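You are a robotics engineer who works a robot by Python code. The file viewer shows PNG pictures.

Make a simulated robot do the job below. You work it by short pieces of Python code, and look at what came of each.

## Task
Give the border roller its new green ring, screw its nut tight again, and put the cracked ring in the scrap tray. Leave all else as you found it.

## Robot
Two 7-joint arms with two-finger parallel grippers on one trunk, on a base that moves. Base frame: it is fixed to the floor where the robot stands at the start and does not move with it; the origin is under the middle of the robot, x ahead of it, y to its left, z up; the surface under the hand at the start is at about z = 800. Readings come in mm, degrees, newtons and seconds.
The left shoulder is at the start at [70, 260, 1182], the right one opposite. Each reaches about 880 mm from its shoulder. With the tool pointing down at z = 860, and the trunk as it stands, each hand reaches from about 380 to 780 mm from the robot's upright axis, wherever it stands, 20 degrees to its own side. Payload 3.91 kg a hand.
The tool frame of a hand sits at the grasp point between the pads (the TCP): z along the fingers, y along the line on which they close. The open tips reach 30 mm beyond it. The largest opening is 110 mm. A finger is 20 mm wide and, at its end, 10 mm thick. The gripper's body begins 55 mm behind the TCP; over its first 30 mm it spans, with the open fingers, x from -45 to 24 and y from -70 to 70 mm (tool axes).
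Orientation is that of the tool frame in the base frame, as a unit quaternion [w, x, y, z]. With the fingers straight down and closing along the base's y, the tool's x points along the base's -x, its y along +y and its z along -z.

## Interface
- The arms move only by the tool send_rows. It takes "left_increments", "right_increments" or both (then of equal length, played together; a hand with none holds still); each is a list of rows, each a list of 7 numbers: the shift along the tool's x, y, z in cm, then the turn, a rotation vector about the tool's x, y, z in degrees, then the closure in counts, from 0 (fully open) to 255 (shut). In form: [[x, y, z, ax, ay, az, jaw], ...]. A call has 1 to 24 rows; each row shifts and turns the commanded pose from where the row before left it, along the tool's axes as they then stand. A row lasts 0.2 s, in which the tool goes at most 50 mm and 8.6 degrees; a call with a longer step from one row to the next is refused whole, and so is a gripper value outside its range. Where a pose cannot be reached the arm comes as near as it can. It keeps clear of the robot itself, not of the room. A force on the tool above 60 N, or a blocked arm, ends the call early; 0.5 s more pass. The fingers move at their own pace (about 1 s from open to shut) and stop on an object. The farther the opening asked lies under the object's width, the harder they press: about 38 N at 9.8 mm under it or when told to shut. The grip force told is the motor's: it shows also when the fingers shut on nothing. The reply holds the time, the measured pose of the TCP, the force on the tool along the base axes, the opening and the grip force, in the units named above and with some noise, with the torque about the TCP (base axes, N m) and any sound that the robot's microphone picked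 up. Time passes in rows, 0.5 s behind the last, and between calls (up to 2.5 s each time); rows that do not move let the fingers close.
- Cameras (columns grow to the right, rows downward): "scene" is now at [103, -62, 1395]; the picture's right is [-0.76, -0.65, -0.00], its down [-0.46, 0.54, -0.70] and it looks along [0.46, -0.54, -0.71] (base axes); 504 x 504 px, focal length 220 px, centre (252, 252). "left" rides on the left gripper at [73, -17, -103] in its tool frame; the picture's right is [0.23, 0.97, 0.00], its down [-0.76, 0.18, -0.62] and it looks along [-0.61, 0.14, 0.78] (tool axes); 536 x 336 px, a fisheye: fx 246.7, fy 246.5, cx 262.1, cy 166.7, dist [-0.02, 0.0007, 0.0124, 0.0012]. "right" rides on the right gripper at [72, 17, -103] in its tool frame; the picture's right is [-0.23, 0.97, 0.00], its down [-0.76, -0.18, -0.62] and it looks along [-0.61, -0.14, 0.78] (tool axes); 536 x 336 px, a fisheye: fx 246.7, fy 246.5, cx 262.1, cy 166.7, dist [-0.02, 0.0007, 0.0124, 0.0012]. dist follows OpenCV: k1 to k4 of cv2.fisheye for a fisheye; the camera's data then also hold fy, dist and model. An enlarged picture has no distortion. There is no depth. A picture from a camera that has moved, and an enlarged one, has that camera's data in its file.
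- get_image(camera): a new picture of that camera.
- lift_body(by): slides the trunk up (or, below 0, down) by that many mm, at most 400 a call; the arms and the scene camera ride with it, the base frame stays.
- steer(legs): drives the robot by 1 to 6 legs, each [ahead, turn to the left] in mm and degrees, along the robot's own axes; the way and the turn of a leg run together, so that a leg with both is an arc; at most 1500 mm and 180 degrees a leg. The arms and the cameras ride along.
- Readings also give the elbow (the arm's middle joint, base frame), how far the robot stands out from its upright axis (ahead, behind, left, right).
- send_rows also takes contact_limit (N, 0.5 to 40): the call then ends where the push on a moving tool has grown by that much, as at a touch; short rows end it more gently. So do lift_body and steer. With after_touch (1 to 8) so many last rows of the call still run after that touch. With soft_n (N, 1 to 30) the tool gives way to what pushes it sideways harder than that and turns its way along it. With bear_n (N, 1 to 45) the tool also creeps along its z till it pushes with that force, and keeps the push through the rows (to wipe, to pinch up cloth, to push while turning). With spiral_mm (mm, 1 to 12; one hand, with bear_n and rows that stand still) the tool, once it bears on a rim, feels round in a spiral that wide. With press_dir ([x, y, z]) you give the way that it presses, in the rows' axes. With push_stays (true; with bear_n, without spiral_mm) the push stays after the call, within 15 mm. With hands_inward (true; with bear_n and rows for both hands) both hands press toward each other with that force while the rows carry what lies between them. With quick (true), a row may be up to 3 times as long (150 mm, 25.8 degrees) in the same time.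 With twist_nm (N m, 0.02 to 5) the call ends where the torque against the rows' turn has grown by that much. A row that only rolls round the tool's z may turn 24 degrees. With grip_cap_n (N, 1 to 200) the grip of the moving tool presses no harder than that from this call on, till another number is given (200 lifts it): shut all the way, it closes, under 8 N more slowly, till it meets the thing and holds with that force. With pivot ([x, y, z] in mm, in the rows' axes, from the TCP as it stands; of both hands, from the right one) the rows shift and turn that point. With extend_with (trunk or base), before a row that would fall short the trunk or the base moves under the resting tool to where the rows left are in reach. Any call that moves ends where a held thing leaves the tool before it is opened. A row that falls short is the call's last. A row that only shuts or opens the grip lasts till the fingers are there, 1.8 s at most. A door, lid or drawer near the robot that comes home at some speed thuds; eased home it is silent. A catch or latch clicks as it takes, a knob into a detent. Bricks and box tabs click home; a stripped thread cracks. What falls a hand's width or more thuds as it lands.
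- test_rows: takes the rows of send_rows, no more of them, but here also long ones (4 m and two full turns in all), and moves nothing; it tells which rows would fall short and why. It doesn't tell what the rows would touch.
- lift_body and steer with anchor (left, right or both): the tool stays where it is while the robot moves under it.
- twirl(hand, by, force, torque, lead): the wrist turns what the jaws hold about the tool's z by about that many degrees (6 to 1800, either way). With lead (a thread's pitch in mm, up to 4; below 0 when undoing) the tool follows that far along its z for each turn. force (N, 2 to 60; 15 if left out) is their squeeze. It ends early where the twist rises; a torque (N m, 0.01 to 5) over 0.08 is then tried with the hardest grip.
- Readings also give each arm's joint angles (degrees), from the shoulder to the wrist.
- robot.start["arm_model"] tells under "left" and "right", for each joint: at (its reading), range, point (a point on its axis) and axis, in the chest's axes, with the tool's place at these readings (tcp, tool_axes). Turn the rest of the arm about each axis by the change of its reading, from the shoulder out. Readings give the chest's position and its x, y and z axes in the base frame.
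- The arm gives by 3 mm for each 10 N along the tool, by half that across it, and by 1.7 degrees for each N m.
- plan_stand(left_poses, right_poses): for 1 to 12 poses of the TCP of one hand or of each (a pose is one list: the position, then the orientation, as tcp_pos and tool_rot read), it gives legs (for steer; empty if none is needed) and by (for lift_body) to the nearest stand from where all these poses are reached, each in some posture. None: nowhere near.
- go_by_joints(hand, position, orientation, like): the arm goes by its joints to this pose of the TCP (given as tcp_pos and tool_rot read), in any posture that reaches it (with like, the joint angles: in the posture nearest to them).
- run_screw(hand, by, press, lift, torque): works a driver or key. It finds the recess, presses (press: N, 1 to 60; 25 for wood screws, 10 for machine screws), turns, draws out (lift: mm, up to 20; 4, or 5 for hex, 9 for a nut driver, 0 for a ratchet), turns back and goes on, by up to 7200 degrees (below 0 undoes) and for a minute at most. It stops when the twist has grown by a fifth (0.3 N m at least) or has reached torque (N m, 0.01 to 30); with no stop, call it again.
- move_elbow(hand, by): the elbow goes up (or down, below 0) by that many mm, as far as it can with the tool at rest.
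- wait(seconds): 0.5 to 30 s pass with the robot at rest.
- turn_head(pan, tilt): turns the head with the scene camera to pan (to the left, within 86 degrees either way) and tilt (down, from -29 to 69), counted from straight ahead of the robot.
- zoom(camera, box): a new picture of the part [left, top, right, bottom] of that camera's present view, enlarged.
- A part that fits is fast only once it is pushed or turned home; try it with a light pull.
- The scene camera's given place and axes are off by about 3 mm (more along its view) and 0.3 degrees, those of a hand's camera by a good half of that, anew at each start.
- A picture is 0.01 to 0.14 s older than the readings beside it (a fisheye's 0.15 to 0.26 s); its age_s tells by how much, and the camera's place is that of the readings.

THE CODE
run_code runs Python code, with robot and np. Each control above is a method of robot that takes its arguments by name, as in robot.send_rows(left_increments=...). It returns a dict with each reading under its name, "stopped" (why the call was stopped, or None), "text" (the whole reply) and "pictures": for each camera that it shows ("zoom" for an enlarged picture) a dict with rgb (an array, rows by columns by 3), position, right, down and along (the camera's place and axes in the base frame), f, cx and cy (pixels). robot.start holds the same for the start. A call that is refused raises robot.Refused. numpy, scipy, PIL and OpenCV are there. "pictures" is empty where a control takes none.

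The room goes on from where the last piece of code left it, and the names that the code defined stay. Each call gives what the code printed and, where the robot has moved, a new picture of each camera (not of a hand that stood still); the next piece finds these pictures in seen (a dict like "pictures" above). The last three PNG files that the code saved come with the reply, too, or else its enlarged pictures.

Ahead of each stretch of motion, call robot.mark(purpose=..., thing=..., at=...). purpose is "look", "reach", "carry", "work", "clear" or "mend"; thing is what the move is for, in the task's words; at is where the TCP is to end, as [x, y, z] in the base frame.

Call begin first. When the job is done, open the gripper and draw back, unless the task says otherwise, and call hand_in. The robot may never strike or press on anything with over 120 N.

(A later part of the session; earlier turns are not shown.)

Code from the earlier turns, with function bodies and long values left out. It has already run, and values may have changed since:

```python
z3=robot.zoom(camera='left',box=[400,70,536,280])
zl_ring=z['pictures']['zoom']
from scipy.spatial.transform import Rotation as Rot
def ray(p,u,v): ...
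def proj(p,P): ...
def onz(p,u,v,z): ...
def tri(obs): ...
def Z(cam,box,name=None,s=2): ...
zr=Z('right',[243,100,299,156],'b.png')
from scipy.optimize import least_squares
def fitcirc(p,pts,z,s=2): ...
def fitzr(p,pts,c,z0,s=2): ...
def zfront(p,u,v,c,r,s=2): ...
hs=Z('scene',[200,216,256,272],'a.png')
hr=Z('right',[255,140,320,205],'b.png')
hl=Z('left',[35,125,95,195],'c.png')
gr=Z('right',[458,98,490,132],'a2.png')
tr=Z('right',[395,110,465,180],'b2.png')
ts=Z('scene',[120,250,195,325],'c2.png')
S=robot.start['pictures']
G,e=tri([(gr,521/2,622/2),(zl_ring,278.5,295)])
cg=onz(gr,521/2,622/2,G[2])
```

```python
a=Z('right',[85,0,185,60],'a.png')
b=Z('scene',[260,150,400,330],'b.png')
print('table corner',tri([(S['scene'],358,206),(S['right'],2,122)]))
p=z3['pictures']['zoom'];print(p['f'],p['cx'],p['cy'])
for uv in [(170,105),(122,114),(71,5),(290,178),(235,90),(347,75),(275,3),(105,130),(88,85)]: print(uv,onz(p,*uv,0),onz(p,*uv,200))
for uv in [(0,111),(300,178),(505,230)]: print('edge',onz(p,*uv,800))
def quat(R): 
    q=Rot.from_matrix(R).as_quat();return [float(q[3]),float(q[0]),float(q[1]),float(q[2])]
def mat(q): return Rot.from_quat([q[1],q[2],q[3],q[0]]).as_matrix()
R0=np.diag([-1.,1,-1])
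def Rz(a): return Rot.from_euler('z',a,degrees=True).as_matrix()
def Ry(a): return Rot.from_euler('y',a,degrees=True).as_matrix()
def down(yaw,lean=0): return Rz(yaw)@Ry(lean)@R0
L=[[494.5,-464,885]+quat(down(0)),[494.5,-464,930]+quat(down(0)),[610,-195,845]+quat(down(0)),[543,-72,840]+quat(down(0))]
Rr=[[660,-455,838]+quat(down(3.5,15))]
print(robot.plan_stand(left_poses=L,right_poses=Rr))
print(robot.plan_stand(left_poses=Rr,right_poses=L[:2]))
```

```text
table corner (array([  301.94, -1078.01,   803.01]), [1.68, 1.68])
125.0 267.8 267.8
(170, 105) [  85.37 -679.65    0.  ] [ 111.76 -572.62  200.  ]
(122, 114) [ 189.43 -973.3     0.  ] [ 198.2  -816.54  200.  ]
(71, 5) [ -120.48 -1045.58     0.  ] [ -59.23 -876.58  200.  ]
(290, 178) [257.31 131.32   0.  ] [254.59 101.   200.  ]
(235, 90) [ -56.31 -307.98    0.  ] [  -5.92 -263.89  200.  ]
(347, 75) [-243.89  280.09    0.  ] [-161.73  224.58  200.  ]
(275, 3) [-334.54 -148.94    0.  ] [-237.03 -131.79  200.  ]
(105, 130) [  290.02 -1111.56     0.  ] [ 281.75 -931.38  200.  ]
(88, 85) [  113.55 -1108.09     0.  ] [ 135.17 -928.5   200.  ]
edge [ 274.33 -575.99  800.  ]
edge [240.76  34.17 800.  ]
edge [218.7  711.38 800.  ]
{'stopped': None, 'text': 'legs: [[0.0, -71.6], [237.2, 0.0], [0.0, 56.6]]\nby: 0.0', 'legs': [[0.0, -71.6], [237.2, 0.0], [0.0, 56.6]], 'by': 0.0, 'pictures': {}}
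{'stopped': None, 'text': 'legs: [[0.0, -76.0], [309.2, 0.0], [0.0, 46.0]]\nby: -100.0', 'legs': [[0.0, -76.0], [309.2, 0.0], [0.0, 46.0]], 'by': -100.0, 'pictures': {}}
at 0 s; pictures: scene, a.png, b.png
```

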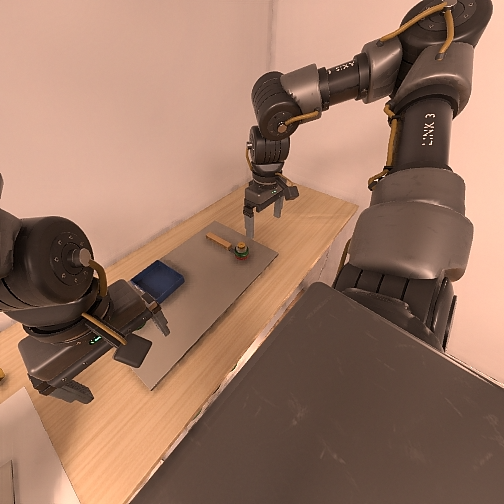

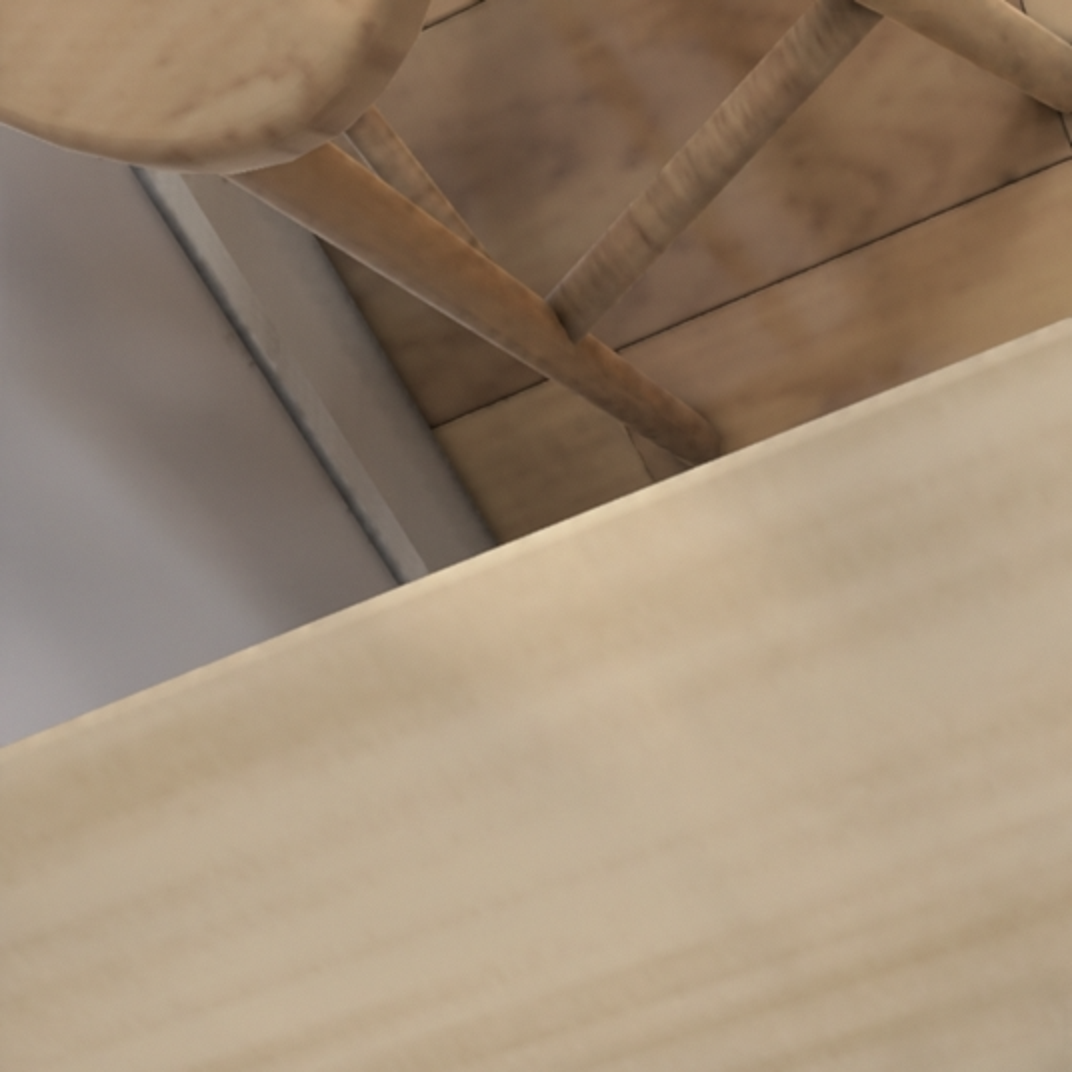

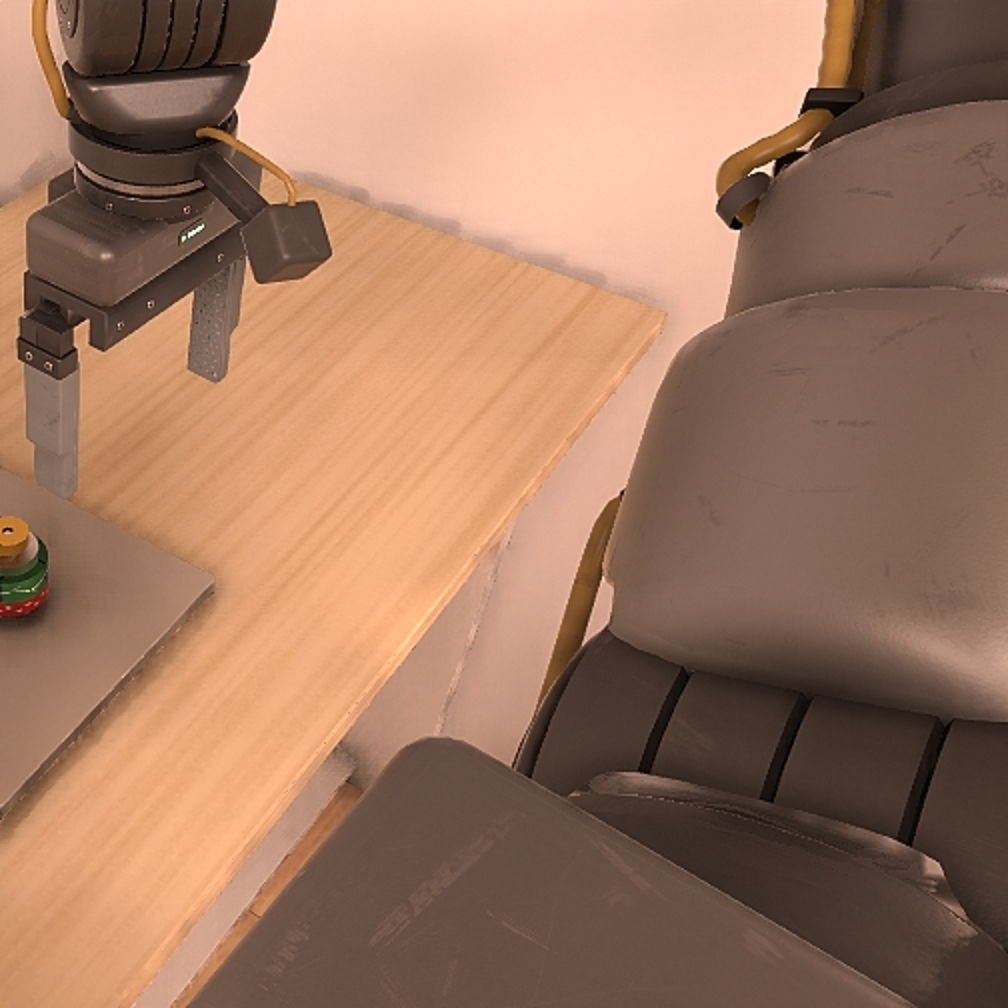

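```python
robot.mark(purpose='look',thing='way to the border roller',at=[391,-452,1040])
r=robot.turn_head(pan=-86,tilt=25)
print(r['text'])
AM=robot.start['arm_model']
def fk(h,q):
    m=AM[h];R=np.eye(3);t=np.zeros(3);pts=[]
    for i in range(7):
        p=np.array(m['point'][i]);ax=np.array(m['axis'][i]);ax/=np.linalg.norm(ax)
        pts.append(R@p+t)
        Ri=Rot.from_rotvec(ax*np.radians(q[i]-m['at'][i])).as_matrix()
        t=t+R@(p-Ri@p);R=R@Ri
    return R@np.array(m['tcp'])+t,R@np.array(m['tool_axes']).T,np.array(pts)
def ik(h,P,R,base,ez,q0=None):
    Rb=Rz(base[2]);c=np.array([base[0],base[1],base[3]])
    Pl=Rb.T@(np.array(P)-c);Rl=Rb.T@R;rg=np.array(AM[h]['range']);rg[6]=[-400,400]
    def f(q):
        p,r,pts=fk(h,q);return np.r_[p-Pl,300*Rot.from_matrix(r@Rl.T).as_rotvec(),0.05*(pts[3][2]-ez)]
    s=least_squares(f,q0 if q0 is not None else AM[h]['at'],bounds=(rg[:,0],rg[:,1]))
    p,r,pts=fk(h,s.x)
    return s.x,np.linalg.norm(s.fun[:6]),np.vstack([pts,p])@Rb.T+c
def segd(a,b,c,d):
    t=np.linspace(0,1,30)[:,None];A=a+(b-a)*t;B=c+(d-c)*t
    return np.linalg.norm(A[:,None]-B[None],axis=2).min()
for base in [(100,-330,10,1182),(100,-330,20,1182),(80,-300,0,1182),(110,-300,10,1182)]:
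  for ez in (180,110):
    qr,er,pr=ik('right',[655,-455,841],down(183.5,-15),base,ez)
    ql,el,pl=ik('left',[494.5,-464,885],down(0),base,150)
    d=min(segd(pr[i],pr[j],pl[k],pl[l]) for i,j in [(1,3),(3,4),(4,5)] for k,l in [(3,4),(4,5),(5,7)])
    print(base,ez,'R',qr.round(),round(er,1),pr[3].round(),pr[5].round(),'L',ql.round(),round(el,1),pl[3].round(),'d',round(d))
```

```text
time: 1.4
left_tcp_pos: [314.9, -30.5, 1080.6]
left_tool_rot: [-0.001, 0.0, 1.0, 0.0]
left_ft_force: [-0.1, 0.2, 0.5]
left_wrist_torque: [0.0, 0.0, -0.02]
left_grip_width: 110.0
left_finger_force: 0.1
left_joint angles: [119.9, -4.7, -83.7, 120.4, -76.7, 27.2, -140.0]
left_elbow: [392.8, 200.7, 1369.8]
right_tcp_pos: [391.3, -452.4, 1040.4]
right_tool_rot: [-0.001, 0.001, 1.0, 0.0]
right_ft_force: [-0.7, -0.4, 0.0]
right_wrist_torque: [0.02, 0.04, -0.02]
right_grip_width: 110.1
right_finger_force: 0.1
right_joint angles: [-23.7, 124.8, 21.8, 123.9, -66.5, 22.5, 142.5]
right_elbow: [186.8, -562.0, 1377.5]
trunk travel left (down, up): [-692.0, 248.0]
robot x, y, heading: [-0.4, -4.1, 0.0]
stands out: [477.0, 284.0, 323.0, 649.0]
chest position: [0.9, -0.3, 1181.8]
chest axes: [[1.0, 0.0, -0.0001], [0.0, 1.0, 0.0003], [0.0001, -0.0003, 1.0]]
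head pan, tilt: [-85.9, 25.1]
(100, -330, 10, 1182) 180 R [-66. 147.  40. 107. -44.  20. -12.] 97.5 [ 552. -706. 1294.] [ 654. -536. 1077.] L [  86.  -23.  -92.   81.  -84.   -4. -176.] 40.2 [ 485. -177. 1159.] d 194
(100, -330, 10, 1182) 110 R [-66. 147.  40. 107. -44.  20. -12.] 97.5 [ 552. -706. 1294.] [ 654. -536. 1077.] L [  86.  -23.  -92.   81.  -84.   -4. -176.] 40.2 [ 485. -177. 1159.] d 194
(100, -330, 20, 1182) 180 R [-66. 147.  30. 106. -40.  22.  -8.] 32.0 [ 610. -626. 1290.] [ 691. -478. 1045.] L [  84.  -23.  -91.   85.  -79.   -6. -183.] 90.2 [ 451. -113. 1148.] d 232
(100, -330, 20, 1182) 110 R [-66. 147.  30. 106. -40.  22.  -8.] 32.0 [ 610. -626. 1290.] [ 691. -478. 1045.] L [  84.  -23.  -91.   85.  -79.   -6. -183.] 90.2 [ 451. -113. 1148.] d 232
(80, -300, 0, 1182) 180 R [-66. 147.  46. 106. -45.  19. 340.] 158.9 [ 460. -747. 1296.] [ 599. -582. 1098.] L [  89.  -23.  -95.   73.  -84.    0. -174.] 11.1 [ 486. -216. 1173.] d 166
(80, -300, 0, 1182) 110 R [-66. 147.  46. 106. -45.  19. 340.] 158.9 [ 460. -747. 1296.] [ 599. -582. 1098.] L [  89.  -23.  -95.   73.  -84.    0. -174.] 11.1 [ 486. -216. 1173.] d 166
(110, -300, 10, 1182) 180 R [-66. 147.  38. 107. -44.  20. -14.] 77.5 [ 562. -677. 1293.] [ 664. -517. 1069.] L [  86.  -23.  -92.   83.  -82.   -5. -175.] 62.5 [ 494. -147. 1155.] d 203
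(110, -300, 10, 1182) 110 R [-66. 147.  38. 107. -44.  20. -14.] 77.5 [ 562. -677. 1293.] [ 664. -517. 1069.] L [  86.  -23.  -92.   83.  -82.   -5. -175.] 62.5 [ 494. -147. 1155.] d 203
at 1 s; pictures: scene
```

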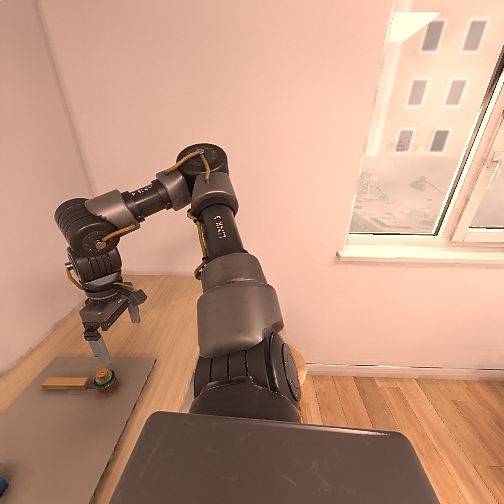

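```python
rng=np.random.default_rng(0)
base=(100,-330,-10,1182)
sols=set()
for k in range(25):
    rg=np.array(AM['right']['range']);q0=rng.uniform(rg[:,0],rg[:,1])
    q,e,p=ik('right',[655,-455,841],down(183.5,-15),base,110,q0)
    if e<1: q[6]=(q[6]+180)%360-180; sols.add(tuple(q.round())+tuple(p[3].round()))
for s in sols: print([int(x) for x in s])
for base in [(110,-330,0,1182),(110,-330,-10,1182),(110,-330,-20,1182),(130,-330,-5,1182),(110,-330,-10,1120)]:
  for ez in (120,50):
    qr,er,pr=ik('right',[655,-455,841],down(183.5,-15),base,ez,[100,20,60,80,60,0,0])
    ql,el,pl=ik('left',[494.5,-464,885],down(0),base,ez)
    d=min(segd(pr[i],pr[j],pl[k],pl[l]) for i,j in [(1,3),(3,4),(4,5)] for k,l in [(3,4),(4,5),(5,7)])
    print(base,ez,'R',qr.round(),round(er,1),pr[3].round(),pr[5].round(),'L',ql.round(),round(el,1),pl[3].round(),'d',round(d))
```

```text
[99, -16, -147, 57, -45, 51, -22, 498, -540, 1214]
(110, -330, 0, 1182) 120 R [100. -23. 147.  65.  59.  41.  47.] 27.8 [ 534. -458. 1219.] [ 732. -467. 1019.] L [ 102.  -23. -111.   89.  -64.   12. -158.] 0.6 [ 512. -244. 1243.] d 65
(110, -330, 0, 1182) 50 R [100. -23. 147.  65.  59.  41.  47.] 27.8 [ 534. -458. 1218.] [ 732. -467. 1019.] L [ 100.  -23. -109.   88.  -68.   10. -159.] 0.0 [ 515. -242. 1232.] d 64
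(110, -330, -10, 1182) 120 R [ 85. -23. 141.  20.  84.  51.  83.] 13.3 [ 503. -531. 1127.] [ 719. -450. 1021.] L [ 113.  -18. -125.  102.  -45.   14. -142.] 0.0 [ 527. -281. 1302.] d 76
(110, -330, -10, 1182) 50 R [ 85. -23. 141.  20.  84.  51.  83.] 13.3 [ 503. -531. 1127.] [ 719. -449. 1021.] L [  99.  -12. -108.   99.  -69.    6. -150.] 0.0 [ 561. -252. 1232.] d 71
(110, -330, -20, 1182) 120 R [ 77. -23. 147.   2.  84.  58.  84.] 48.3 [ 452. -591. 1080.] [ 680. -498. 1016.] L [ 111.   -7. -125.  111.  -48.    8. -135.] 0.0 [ 571. -298. 1302.] d 121
(110, -330, -20, 1182) 50 R [ 77. -23. 147.   2.  84.  58.  84.] 48.3 [ 452. -591. 1080.] [ 680. -498. 1016.] L [  99.   -1. -108.  109.  -70.    3. -140.] 0.0 [ 604. -272. 1232.] d 121
(130, -330, -5, 1182) 120 R [ 88. -23. 135.  33.  84.  43.  77.] 42.3 [ 543. -499. 1148.] [ 752. -449. 1014.] L [ 113.  -23. -122.   99.  -46.   14. -143.] 0.0 [ 524. -276. 1297.] d 61
(130, -330, -5, 1182) 50 R [ 88. -23. 135.  33.  84.  43.  77.] 42.3 [ 543. -499. 1148.] [ 752. -449. 1014.] L [ 100.  -18. -107.   96.  -69.    7. -151.] 0.0 [ 556. -251. 1232.] d 53
(110, -330, -10, 1120) 120 R [ 94. -23. 147.  28.  84.  54.  78.] 26.1 [ 507. -530. 1117.] [ 730. -464. 1015.] L [ 111.  -11. -108.  102.  -64.   15. -146.] 0.0 [ 546. -248. 1240.] d 74
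(110, -330, -10, 1120) 50 R [ 94. -23. 147.  28.  84.  54.  78.] 26.1 [ 507. -530. 1117.] [ 730. -463. 1015.] L [  98.   -9.  -93.   99.  -84.    7. -151.] 0.0 [ 567. -240. 1172.] d 70
at 1 s; pictures: none, as the robot has not moved
```

```python
def clr(pr,pl): return [round(min(segd(pr[i],pr[j],pl[k],pl[l]) for k,l in [(3,4),(4,5),(5,7)])) for i,j in [(1,3),(3,4),(4,5)]]
for base in [(110,-330,0,1182),(140,-330,0,1182),(160,-330,-5,1182),(140,-330,0,1080),(160,-330,0,1080)]:
  for lean in (-15,-5):
   for ez in (100,0):
    qr,er,pr=ik('right',[655,-455,841],down(183.5,lean),base,ez,[100,0,-108,80,-65,10,0])
    ql,el,pl=ik('left',[494.5,-464,885],down(0),base,ez+30)
    print(base,lean,ez,'R',qr.round(),round(er,1),pr[3].round(),pr[4].round(),'L',ql.round(),round(el,1),pl[3].round(),'d',clr(pr,pl))
```

```text
(110, -330, 0, 1182) -15 100 R [ 105.   -1. -147.   78.  -38.   39.  -11.] 0.1 [ 552. -566. 1255.] [ 672. -445. 1095.] L [ 102.  -23. -111.   89.  -64.   12. -158.] 0.6 [ 512. -244. 1243.] d [144, 140, 180]
(110, -330, 0, 1182) -15 0 R [  92.    7. -115.   69.  -75.   23.  -32.] 0.0 [ 559. -607. 1182.] [ 696. -436. 1100.] L [  96.  -22. -104.   86.  -74.    7. -162.] 0.0 [ 519. -237. 1212.] d [146, 148, 205]
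(110, -330, 0, 1182) -5 100 R [ 108.    1. -147.   88.  -34.   25.   -5.] 0.0 [ 548. -578. 1275.] [ 646. -453. 1103.] L [ 102.  -23. -111.   89.  -64.   12. -158.] 0.6 [ 512. -244. 1243.] d [161, 136, 154]
(110, -330, 0, 1182) -5 0 R [  92.   12. -110.   81.  -73.    9.  -24.] 0.0 [ 556. -642. 1182.] [ 667. -449. 1107.] L [  96.  -22. -104.   86.  -74.    7. -162.] 0.0 [ 519. -237. 1212.] d [172, 149, 174]
(140, -330, 0, 1182) -15 100 R [ 107.    0. -147.   87.  -35.   35.   -6.] 0.0 [ 579. -574. 1269.] [ 678. -449. 1097.] L [ 100.  -23. -107.   93.  -69.    8. -154.] 1.0 [ 543. -245. 1229.] d [152, 156, 185]
(140, -330, 0, 1182) -15 0 R [  92.   10. -112.   79.  -75.   19.  -25.] 0.0 [ 587. -630. 1182.] [ 700. -441. 1101.] L [  96.  -23. -103.   92.  -74.    5. -156.] 0.0 [ 547. -242. 1212.] d [160, 171, 207]
(140, -330, 0, 1182) -5 100 R [ 109.    2. -145.   96.  -35.   20.   -3.] 0.0 [ 576. -588. 1282.] [ 652. -454. 1105.] L [ 100.  -23. -107.   93.  -69.    8. -154.] 1.0 [ 543. -245. 1229.] d [165, 147, 160]
(140, -330, 0, 1182) -5 0 R [  92.   14. -109.   90.  -73.    6.  -18.] 0.0 [ 584. -656. 1182.] [ 670. -452. 1108.] L [  96.  -23. -103.   92.  -74.    5. -156.] 0.0 [ 547. -242. 1212.] d [178, 162, 177]
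(160, -330, -5, 1182) -15 100 R [ 108.   -6. -147.   86.  -33.   36.   -5.] 0.0 [ 575. -570. 1270.] [ 677. -450. 1097.] L [ 110.  -23. -117.  103.  -52.   11. -140.] 0.2 [ 558. -277. 1285.] d [155, 155, 184]
(160, -330, -5, 1182) -15 0 R [  92.    4. -112.   78.  -75.   20.  -26.] 0.0 [ 585. -629. 1182.] [ 699. -441. 1101.] L [  96.  -19. -103.  100.  -75.    3. -147.] 0.0 [ 586. -256. 1212.] d [161, 167, 196]
(160, -330, -5, 1182) -5 100 R [ 109.   -3. -144.   95.  -34.   20.   -2.] 0.0 [ 573. -586. 1282.] [ 651. -454. 1105.] L [ 110.  -23. -117.  103.  -52.   11. -140.] 0.2 [ 558. -277. 1285.] d [169, 147, 159]
(160, -330, -5, 1182) -5 0 R [  92.    9. -109.   89.  -73.    7.  -18.] 0.0 [ 582. -655. 1182.] [ 670. -451. 1108.] L [  96.  -19. -103.  100.  -75.    3. -147.] 0.0 [ 586. -256. 1212.] d [179, 159, 171]
(140, -330, 0, 1080) -15 100 R [ 108.   10. -119.   87.  -70.   33.  -19.] 0.0 [ 574. -630. 1180.] [ 682. -440. 1098.] L [ 113.  -21.  -99.   96.  -71.   20. -152.] 0.0 [ 527. -233. 1210.] d [165, 163, 190]
(140, -330, 0, 1080) -15 0 R [ 101.   12. -106.   84.  -84.   26.  -24.] 0.2 [ 581. -641. 1141.] [ 692. -439. 1100.] L [ 105.  -21.  -90.   93.  -84.   13. -155.] 0.2 [ 542. -232. 1167.] d [167, 167, 200]
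(140, -330, 0, 1080) -5 100 R [ 107.   14. -114.   97.  -70.   19.  -12.] 0.0 [ 570. -656. 1180.] [ 653. -450. 1105.] L [ 113.  -21.  -99.   96.  -71.   20. -152.] 0.0 [ 527. -233. 1210.] d [182, 151, 161]
(140, -330, 0, 1080) -5 0 R [ 99.  16. -99.  94. -84.  13. -16.] 0.1 [ 578. -667. 1132.] [ 661. -450. 1107.] L [ 105.  -21.  -90.   93.  -84.   13. -155.] 0.2 [ 542. -232. 1167.] d [184, 156, 170]
(160, -330, 0, 1080) -15 100 R [ 108.   12. -117.   93.  -70.   31.  -15.] 0.0 [ 592. -643. 1180.] [ 684. -443. 1099.] L [ 113.  -21.  -97.   99.  -71.   19. -148.] 0.0 [ 545. -236. 1210.] d [170, 173, 192]
(160, -330, 0, 1080) -15 0 R [ 100.   14. -103.   90.  -84.   24.  -19.] 0.2 [ 599. -654. 1139.] [ 693. -442. 1100.] L [ 105.  -21.  -89.   97.  -84.   13. -151.] 0.2 [ 560. -236. 1167.] d [172, 178, 201]
(160, -330, 0, 1080) -5 100 R [ 107.   16. -113.  102.  -70.   18.   -8.] 0.0 [ 589. -664. 1180.] [ 655. -452. 1106.] L [ 113.  -21.  -97.   99.  -71.   19. -148.] 0.0 [ 545. -236. 1210.] d [183, 157, 163]
(160, -330, 0, 1080) -5 0 R [ 99.  18. -98. 100. -84.  12. -12.] 0.1 [ 596. -675. 1131.] [ 662. -451. 1107.] L [ 105.  -21.  -89.   97.  -84.   13. -151.] 0.2 [ 560. -236. 1167.] d [184, 162, 171]
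at 1 s; pictures: none, as the robot has not moved
```

```python
p=seen['scene'];print('wall foot',onz(p,330,375,0),onz(p,480,380,0),'front wall',onz(p,20,365,803),onz(p,75,312,803),'right edge',onz(p,160,276,803))
def drive(legs,x=-0.4,y=-4.1,h=0):
    out=[]
    for a,t in legs:
        for i in range(100):
            h+=t/200;x+=a/100*np.cos(np.radians(h));y+=a/100*np.sin(np.radians(h));h+=t/200
            out.append((x,y,h))
    return np.array(out)
legs=[[40,-75],[278,0],[45,70]]
o=drive(legs);print(o[-1])
print('right hand min y',min((Rz(h)@[391+45,-452-70,0])[1]+y for x,y,h in o))
base=(*o[-1],1182)
for zz in (930,980):
    q1,e,p1=ik('right',[655,-455,zz],down(183.5,-15),base,70,[100,0,-108,80,-65,10,0]);print(q1,e)
    q0=np.array(AM['right']['at'])
    for t in np.linspace(0,1,9):
        P,R,pts=fk('right',q0+(q1-q0)*t);T=lambda v:(Rz(base[2])@v+[base[0],base[1],1182]).round()
        print(round(t,2),T(P),T(pts[3]),T(pts[5]))
```

```text
wall foot [ -413.08 -1151.72     0.  ] [-1423.74 -1186.62     0.  ] front wall [ 827.25 -520.17  803.  ] [ 853.05 -770.23  803.  ] right edge [  625.67 -1077.32   803.  ]
[ 133.44 -322.44   -5.  ]
right hand min y -994.5379768452399
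[ 102.54    3.39 -114.34   75.33  -77.8    31.29  -29.31] 5.026966514144542e-13
0.0 [ 483. -807. 1042.] [ 270. -900. 1377.] [ 483. -807. 1232.]
0.12 [ 454. -857. 1007.] [ 198. -946. 1306.] [ 440. -895. 1193.]
0.25 [ 448. -849.  943.] [ 174. -966. 1209.] [ 425. -931. 1113.]
0.38 [ 475. -787.  882.] [ 207. -960. 1115.] [ 456. -908. 1027.]
0.5 [ 518. -689.  849.] [ 285. -929. 1053.] [ 523. -835.  971.]
0.62 [ 556. -586.  846.] [ 385. -874. 1040.] [ 597. -731.  961.]
0.75 [ 582. -503.  860.] [ 478. -799. 1079.] [ 654. -621.  991.]
0.88 [ 610. -460.  883.] [ 539. -711. 1157.] [ 687. -525. 1044.]
1.0 [ 655. -455.  930.] [ 553. -614. 1252.] [ 704. -452. 1114.]
[ 106.27    3.76 -110.31   74.79  -84.     33.72  -31.62] 0.06312190871054477
0.0 [ 483. -807. 1042.] [ 270. -900. 1377.] [ 483. -807. 1232.]
0.12 [ 455. -858. 1012.] [ 197. -945. 1307.] [ 440. -895. 1198.]
0.25 [ 450. -851.  952.] [ 174. -966. 1211.] [ 426. -932. 1122.]
0.38 [ 479. -790.  896.] [ 208. -961. 1118.] [ 459. -911. 1041.]
0.5 [ 525. -696.  869.] [ 289. -930. 1059.] [ 529. -841.  992.]
0.62 [ 565. -594.  873.] [ 390. -875. 1051.] [ 605. -740.  989.]
0.75 [ 593. -512.  895.] [ 482. -801. 1096.] [ 664. -630. 1027.]
0.88 [ 618. -466.  927.] [ 539. -712. 1180.] [ 695. -531. 1088.]
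1.0 [ 655. -455.  980.] [ 547. -615. 1278.] [ 704. -452. 1163.]
at 1 s; pictures: none, as the robot has not moved
```

```python
Ppre=np.array([645,-456,1000.]);Rh=down(183.5,-15)
rel=Rz(5)@(Ppre-[133.4,-322.4,0])+[-0.4,-4.1,0];print(rel,Rh[:,2])
robot.mark(purpose='reach',thing='handle of the border roller',at=[655,-455,841])
try:
    r=robot.go_by_joints(hand='right',position=[float(v) for v in rel],orientation=quat(Rz(5)@Rh),like=[110,4,-115,78,-75,35,-28])
    print(r['text'])
except robot.Refused as e: print('refused',e)
```

```text
[ 520.9  -92.6 1000. ] [-0.26 -0.02 -0.97]
time: 6.8
left_tcp_pos: [315.3, -30.7, 1080.5]
left_tool_rot: [-0.001, 0.0, 1.0, 0.0]
left_ft_force: [-0.9, 0.2, 0.6]
left_wrist_torque: [-0.01, -0.03, 0.03]
left_grip_width: 110.0
left_finger_force: 0.0
left_joint angles: [119.8, -4.7, -83.8, 120.4, -76.7, 27.1, -140.0]
left_elbow: [393.7, 197.1, 1371.7]
right_tcp_pos: [520.5, -93.4, 999.3]
right_tool_rot: [0.01, 0.989, 0.075, -0.13]
right_ft_force: [-0.2, 0.3, -0.5]
right_wrist_torque: [0.01, 0.0, -0.03]
right_grip_width: 110.1
right_finger_force: 0.0
right_joint angles: [113.1, 4.5, -117.7, 81.9, -74.7, 40.0, -25.6]
right_elbow: [424.9, -262.1, 1317.3]
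trunk travel left (down, up): [-692.0, 248.0]
robot x, y, heading: [-0.4, -4.1, 0.0]
stands out: [648.0, 284.0, 323.0, 337.0]
chest position: [-0.3, -0.1, 1182.6]
chest axes: [[1.0, 0.0, -0.0003], [0.0, 1.0, 0.0002], [0.0003, -0.0002, 1.0]]
head pan, tilt: [-86.0, 25.1]
at 7 s; pictures: scene, right
```

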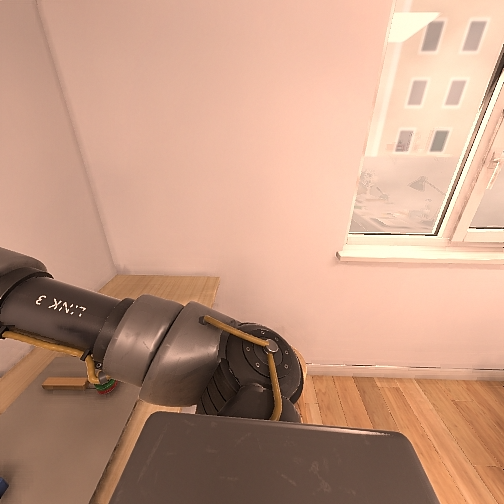

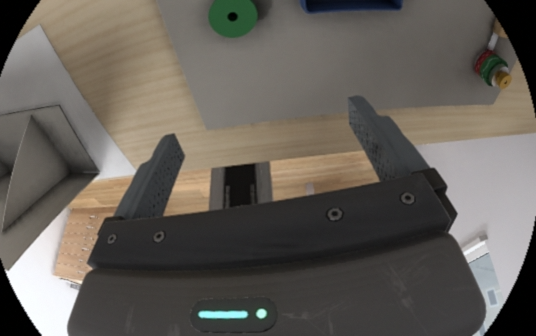

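```python
g2=Z('right',[203,0,263,50],'a.png')
n2=Z('right',[470,48,516,94],'b.png')
c2=Z('right',[190,140,330,220],'c.png')
```

```text
at 7 s; pictures: a.png, b.png, c.png
```

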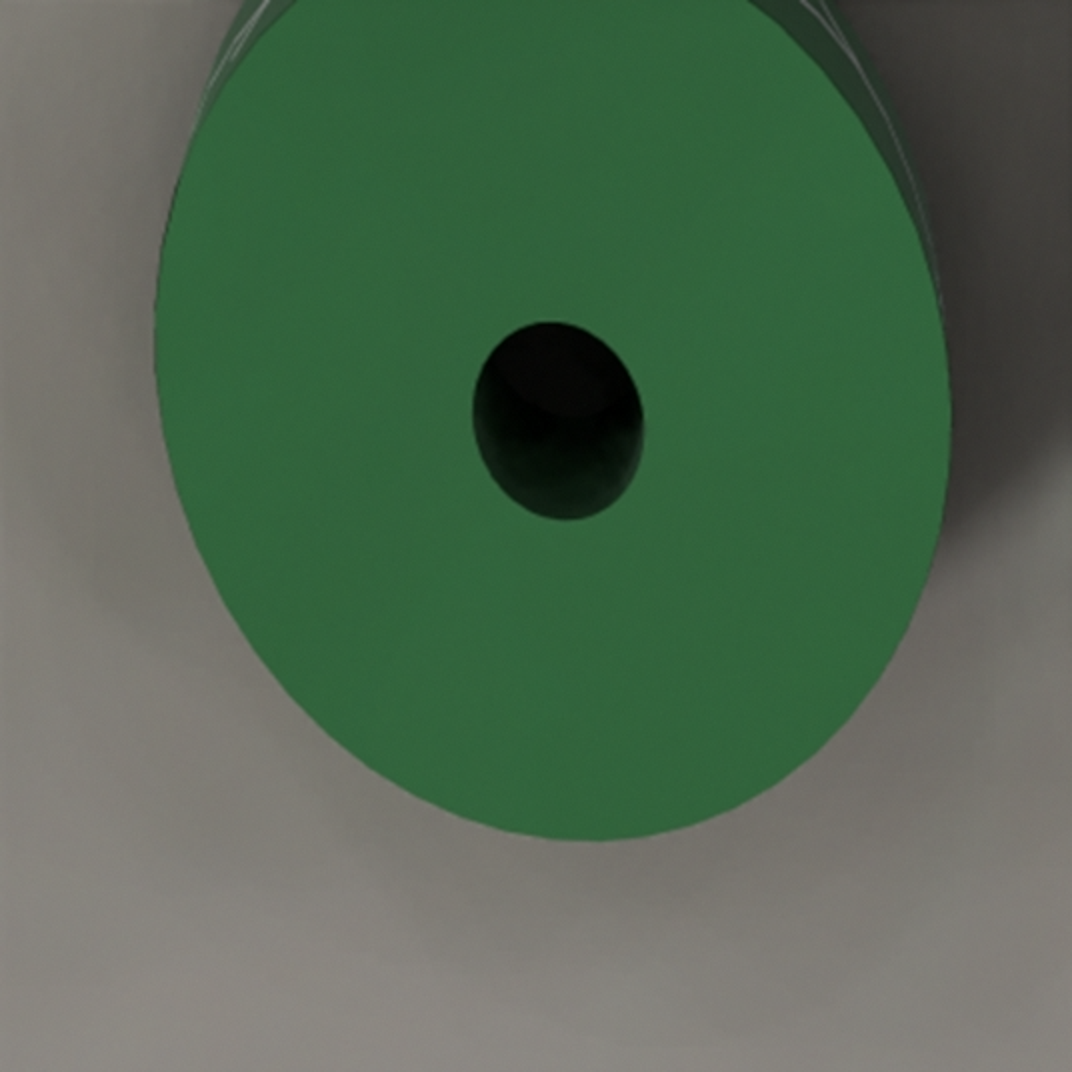

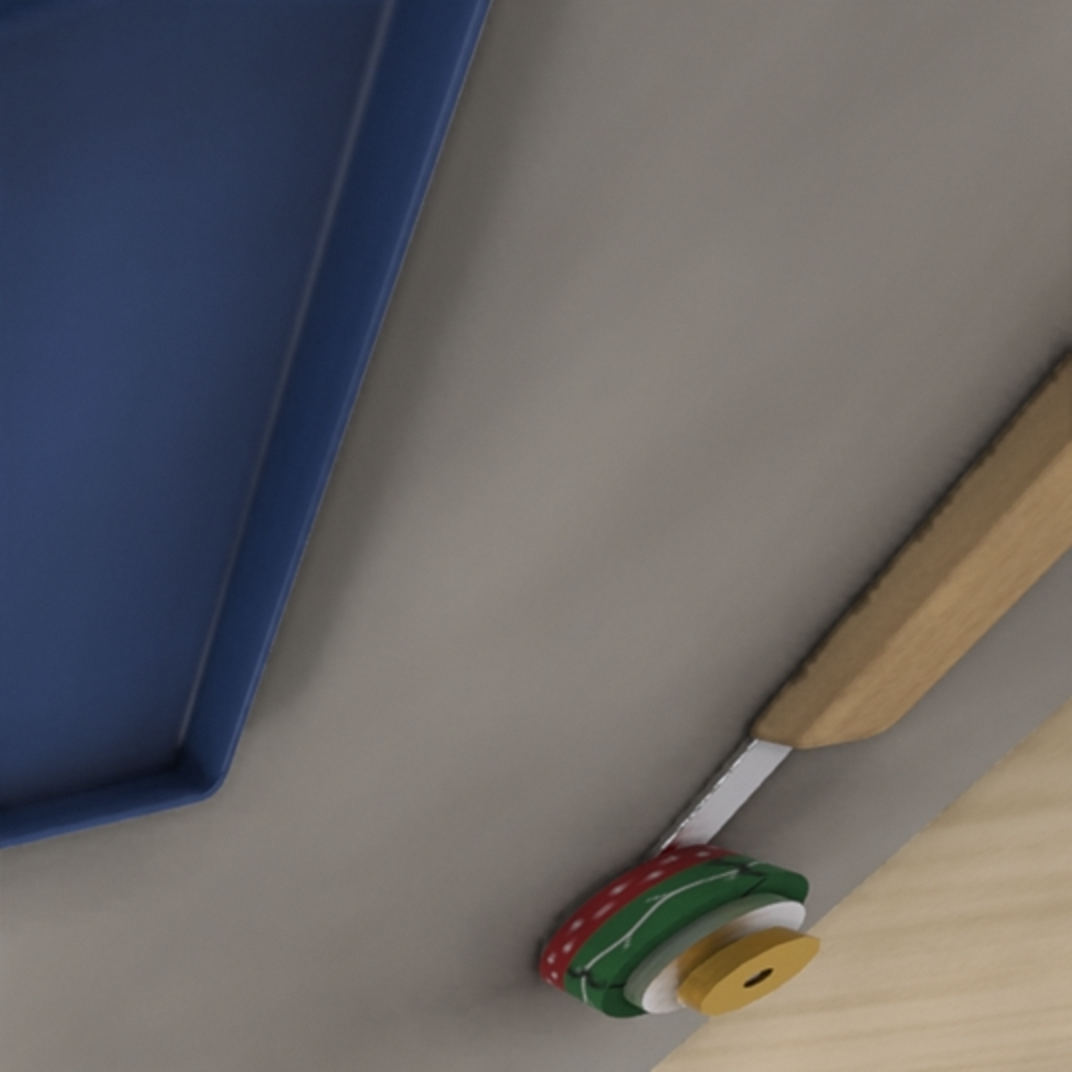

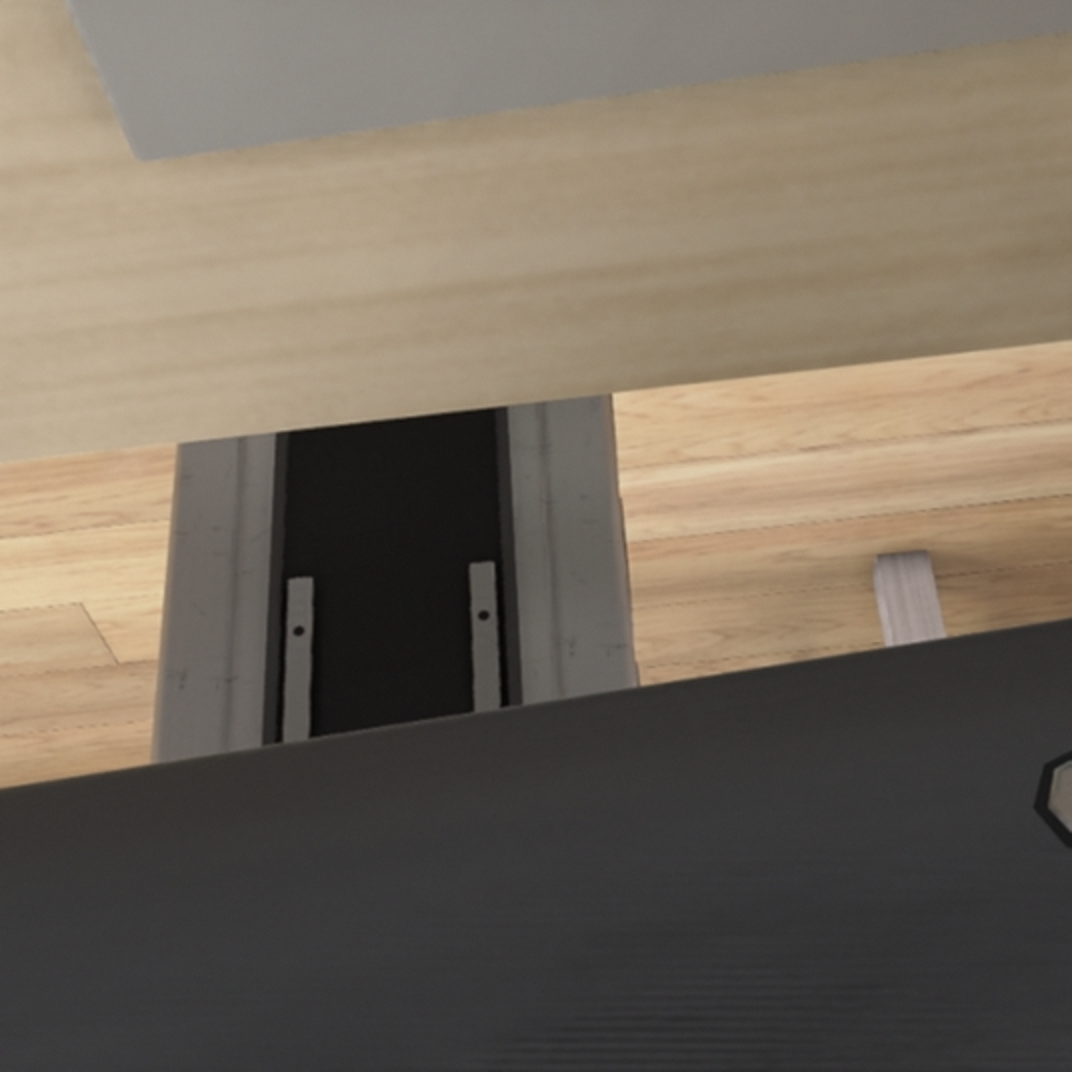

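```python
print(tri([(gr,521/2,622/2),(g2,558.5/2,420.5/2)]),tri([(zr,551.5/2,761.5/2),(n2,758/2,978/2)]))
print(fitcirc(g2,[(154,330),(951,420),(590,841),(265,665),(860,708),(265,0),(750,0)],825.5))
robot.mark(purpose='reach',thing='handle of the border roller',at=[645,-456,1000])
r=robot.steer(legs=legs)
print(r['text'])
r=robot.turn_head(pan=-5,tilt=58)
```

```text
(array([541.88, -74.69, 829.31]), [0.62, 0.62]) (array([ 492.38, -463.64,  868.74]), [0.07, 0.07])
(array([540.38, -73.85,  25.6 ]), np.float64(0.5604463165999718))
time: 16.1
left_tcp_pos: [135.4, -546.2, 1078.6]
left_tool_rot: [-0.001, 0.611, 0.791, 0.0]
left_ft_force: [-0.4, -0.2, -0.5]
left_wrist_torque: [-0.02, -0.01, 0.0]
left_grip_width: 110.0
left_finger_force: 0.1
left_joint angles: [119.8, -4.7, -83.8, 120.5, -76.7, 27.1, -139.9]
left_elbow: [375.8, -563.3, 1372.6]
right_tcp_pos: [126.2, -760.8, 999.2]
right_tool_rot: [-0.073, 0.828, -0.545, -0.108]
right_ft_force: [-0.1, -0.2, -0.2]
right_wrist_torque: [0.0, -0.01, 0.01]
right_grip_width: 110.1
right_finger_force: 0.1
right_joint angles: [113.0, 4.6, -117.6, 81.9, -74.7, 40.0, -25.6]
right_elbow: [-61.5, -712.0, 1316.4]
trunk travel left (down, up): [-692.0, 248.0]
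robot x, y, heading: [85.5, -230.6, -75.1]
stands out: [649.0, 284.0, 323.0, 338.0]
chest position: [84.0, -233.9, 1181.0]
chest axes: [[0.2539, -0.9672, -0.0002], [0.9672, 0.2539, 0.0], [0.0, -0.0002, 1.0]]
head pan, tilt: [-86.0, 25.1]
stops so far: 1
stopped in leg 2: the robot was blocked (the scanner: something stands in the base's way); the commanded pose is now the measured one
at 18 s; pictures: scene, right, left
```

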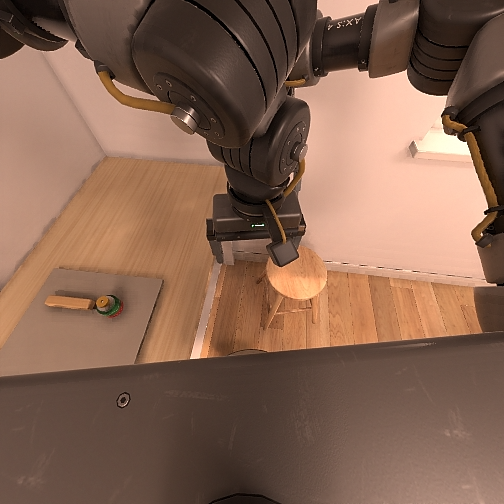

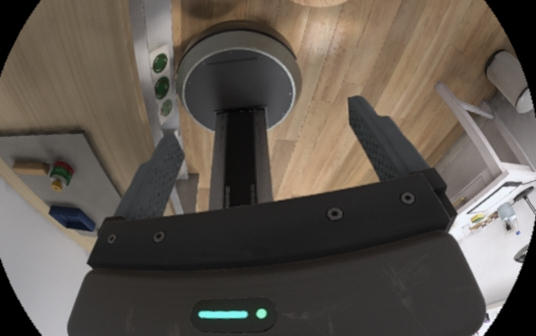

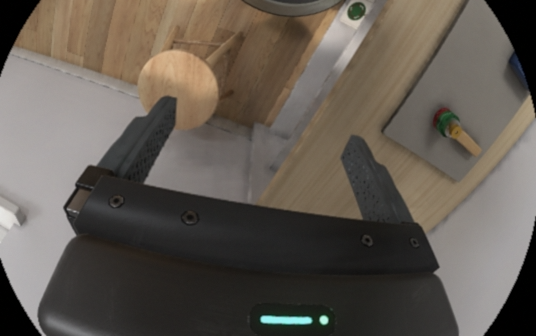

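```python
u1=Z('right',[130,0,300,150],'a.png')
u2=Z('left',[230,0,400,170],'b.png')
u3=Z('scene',[180,220,340,380],'c.png')
```

```text
at 18 s; pictures: a.png, b.png, c.png
```

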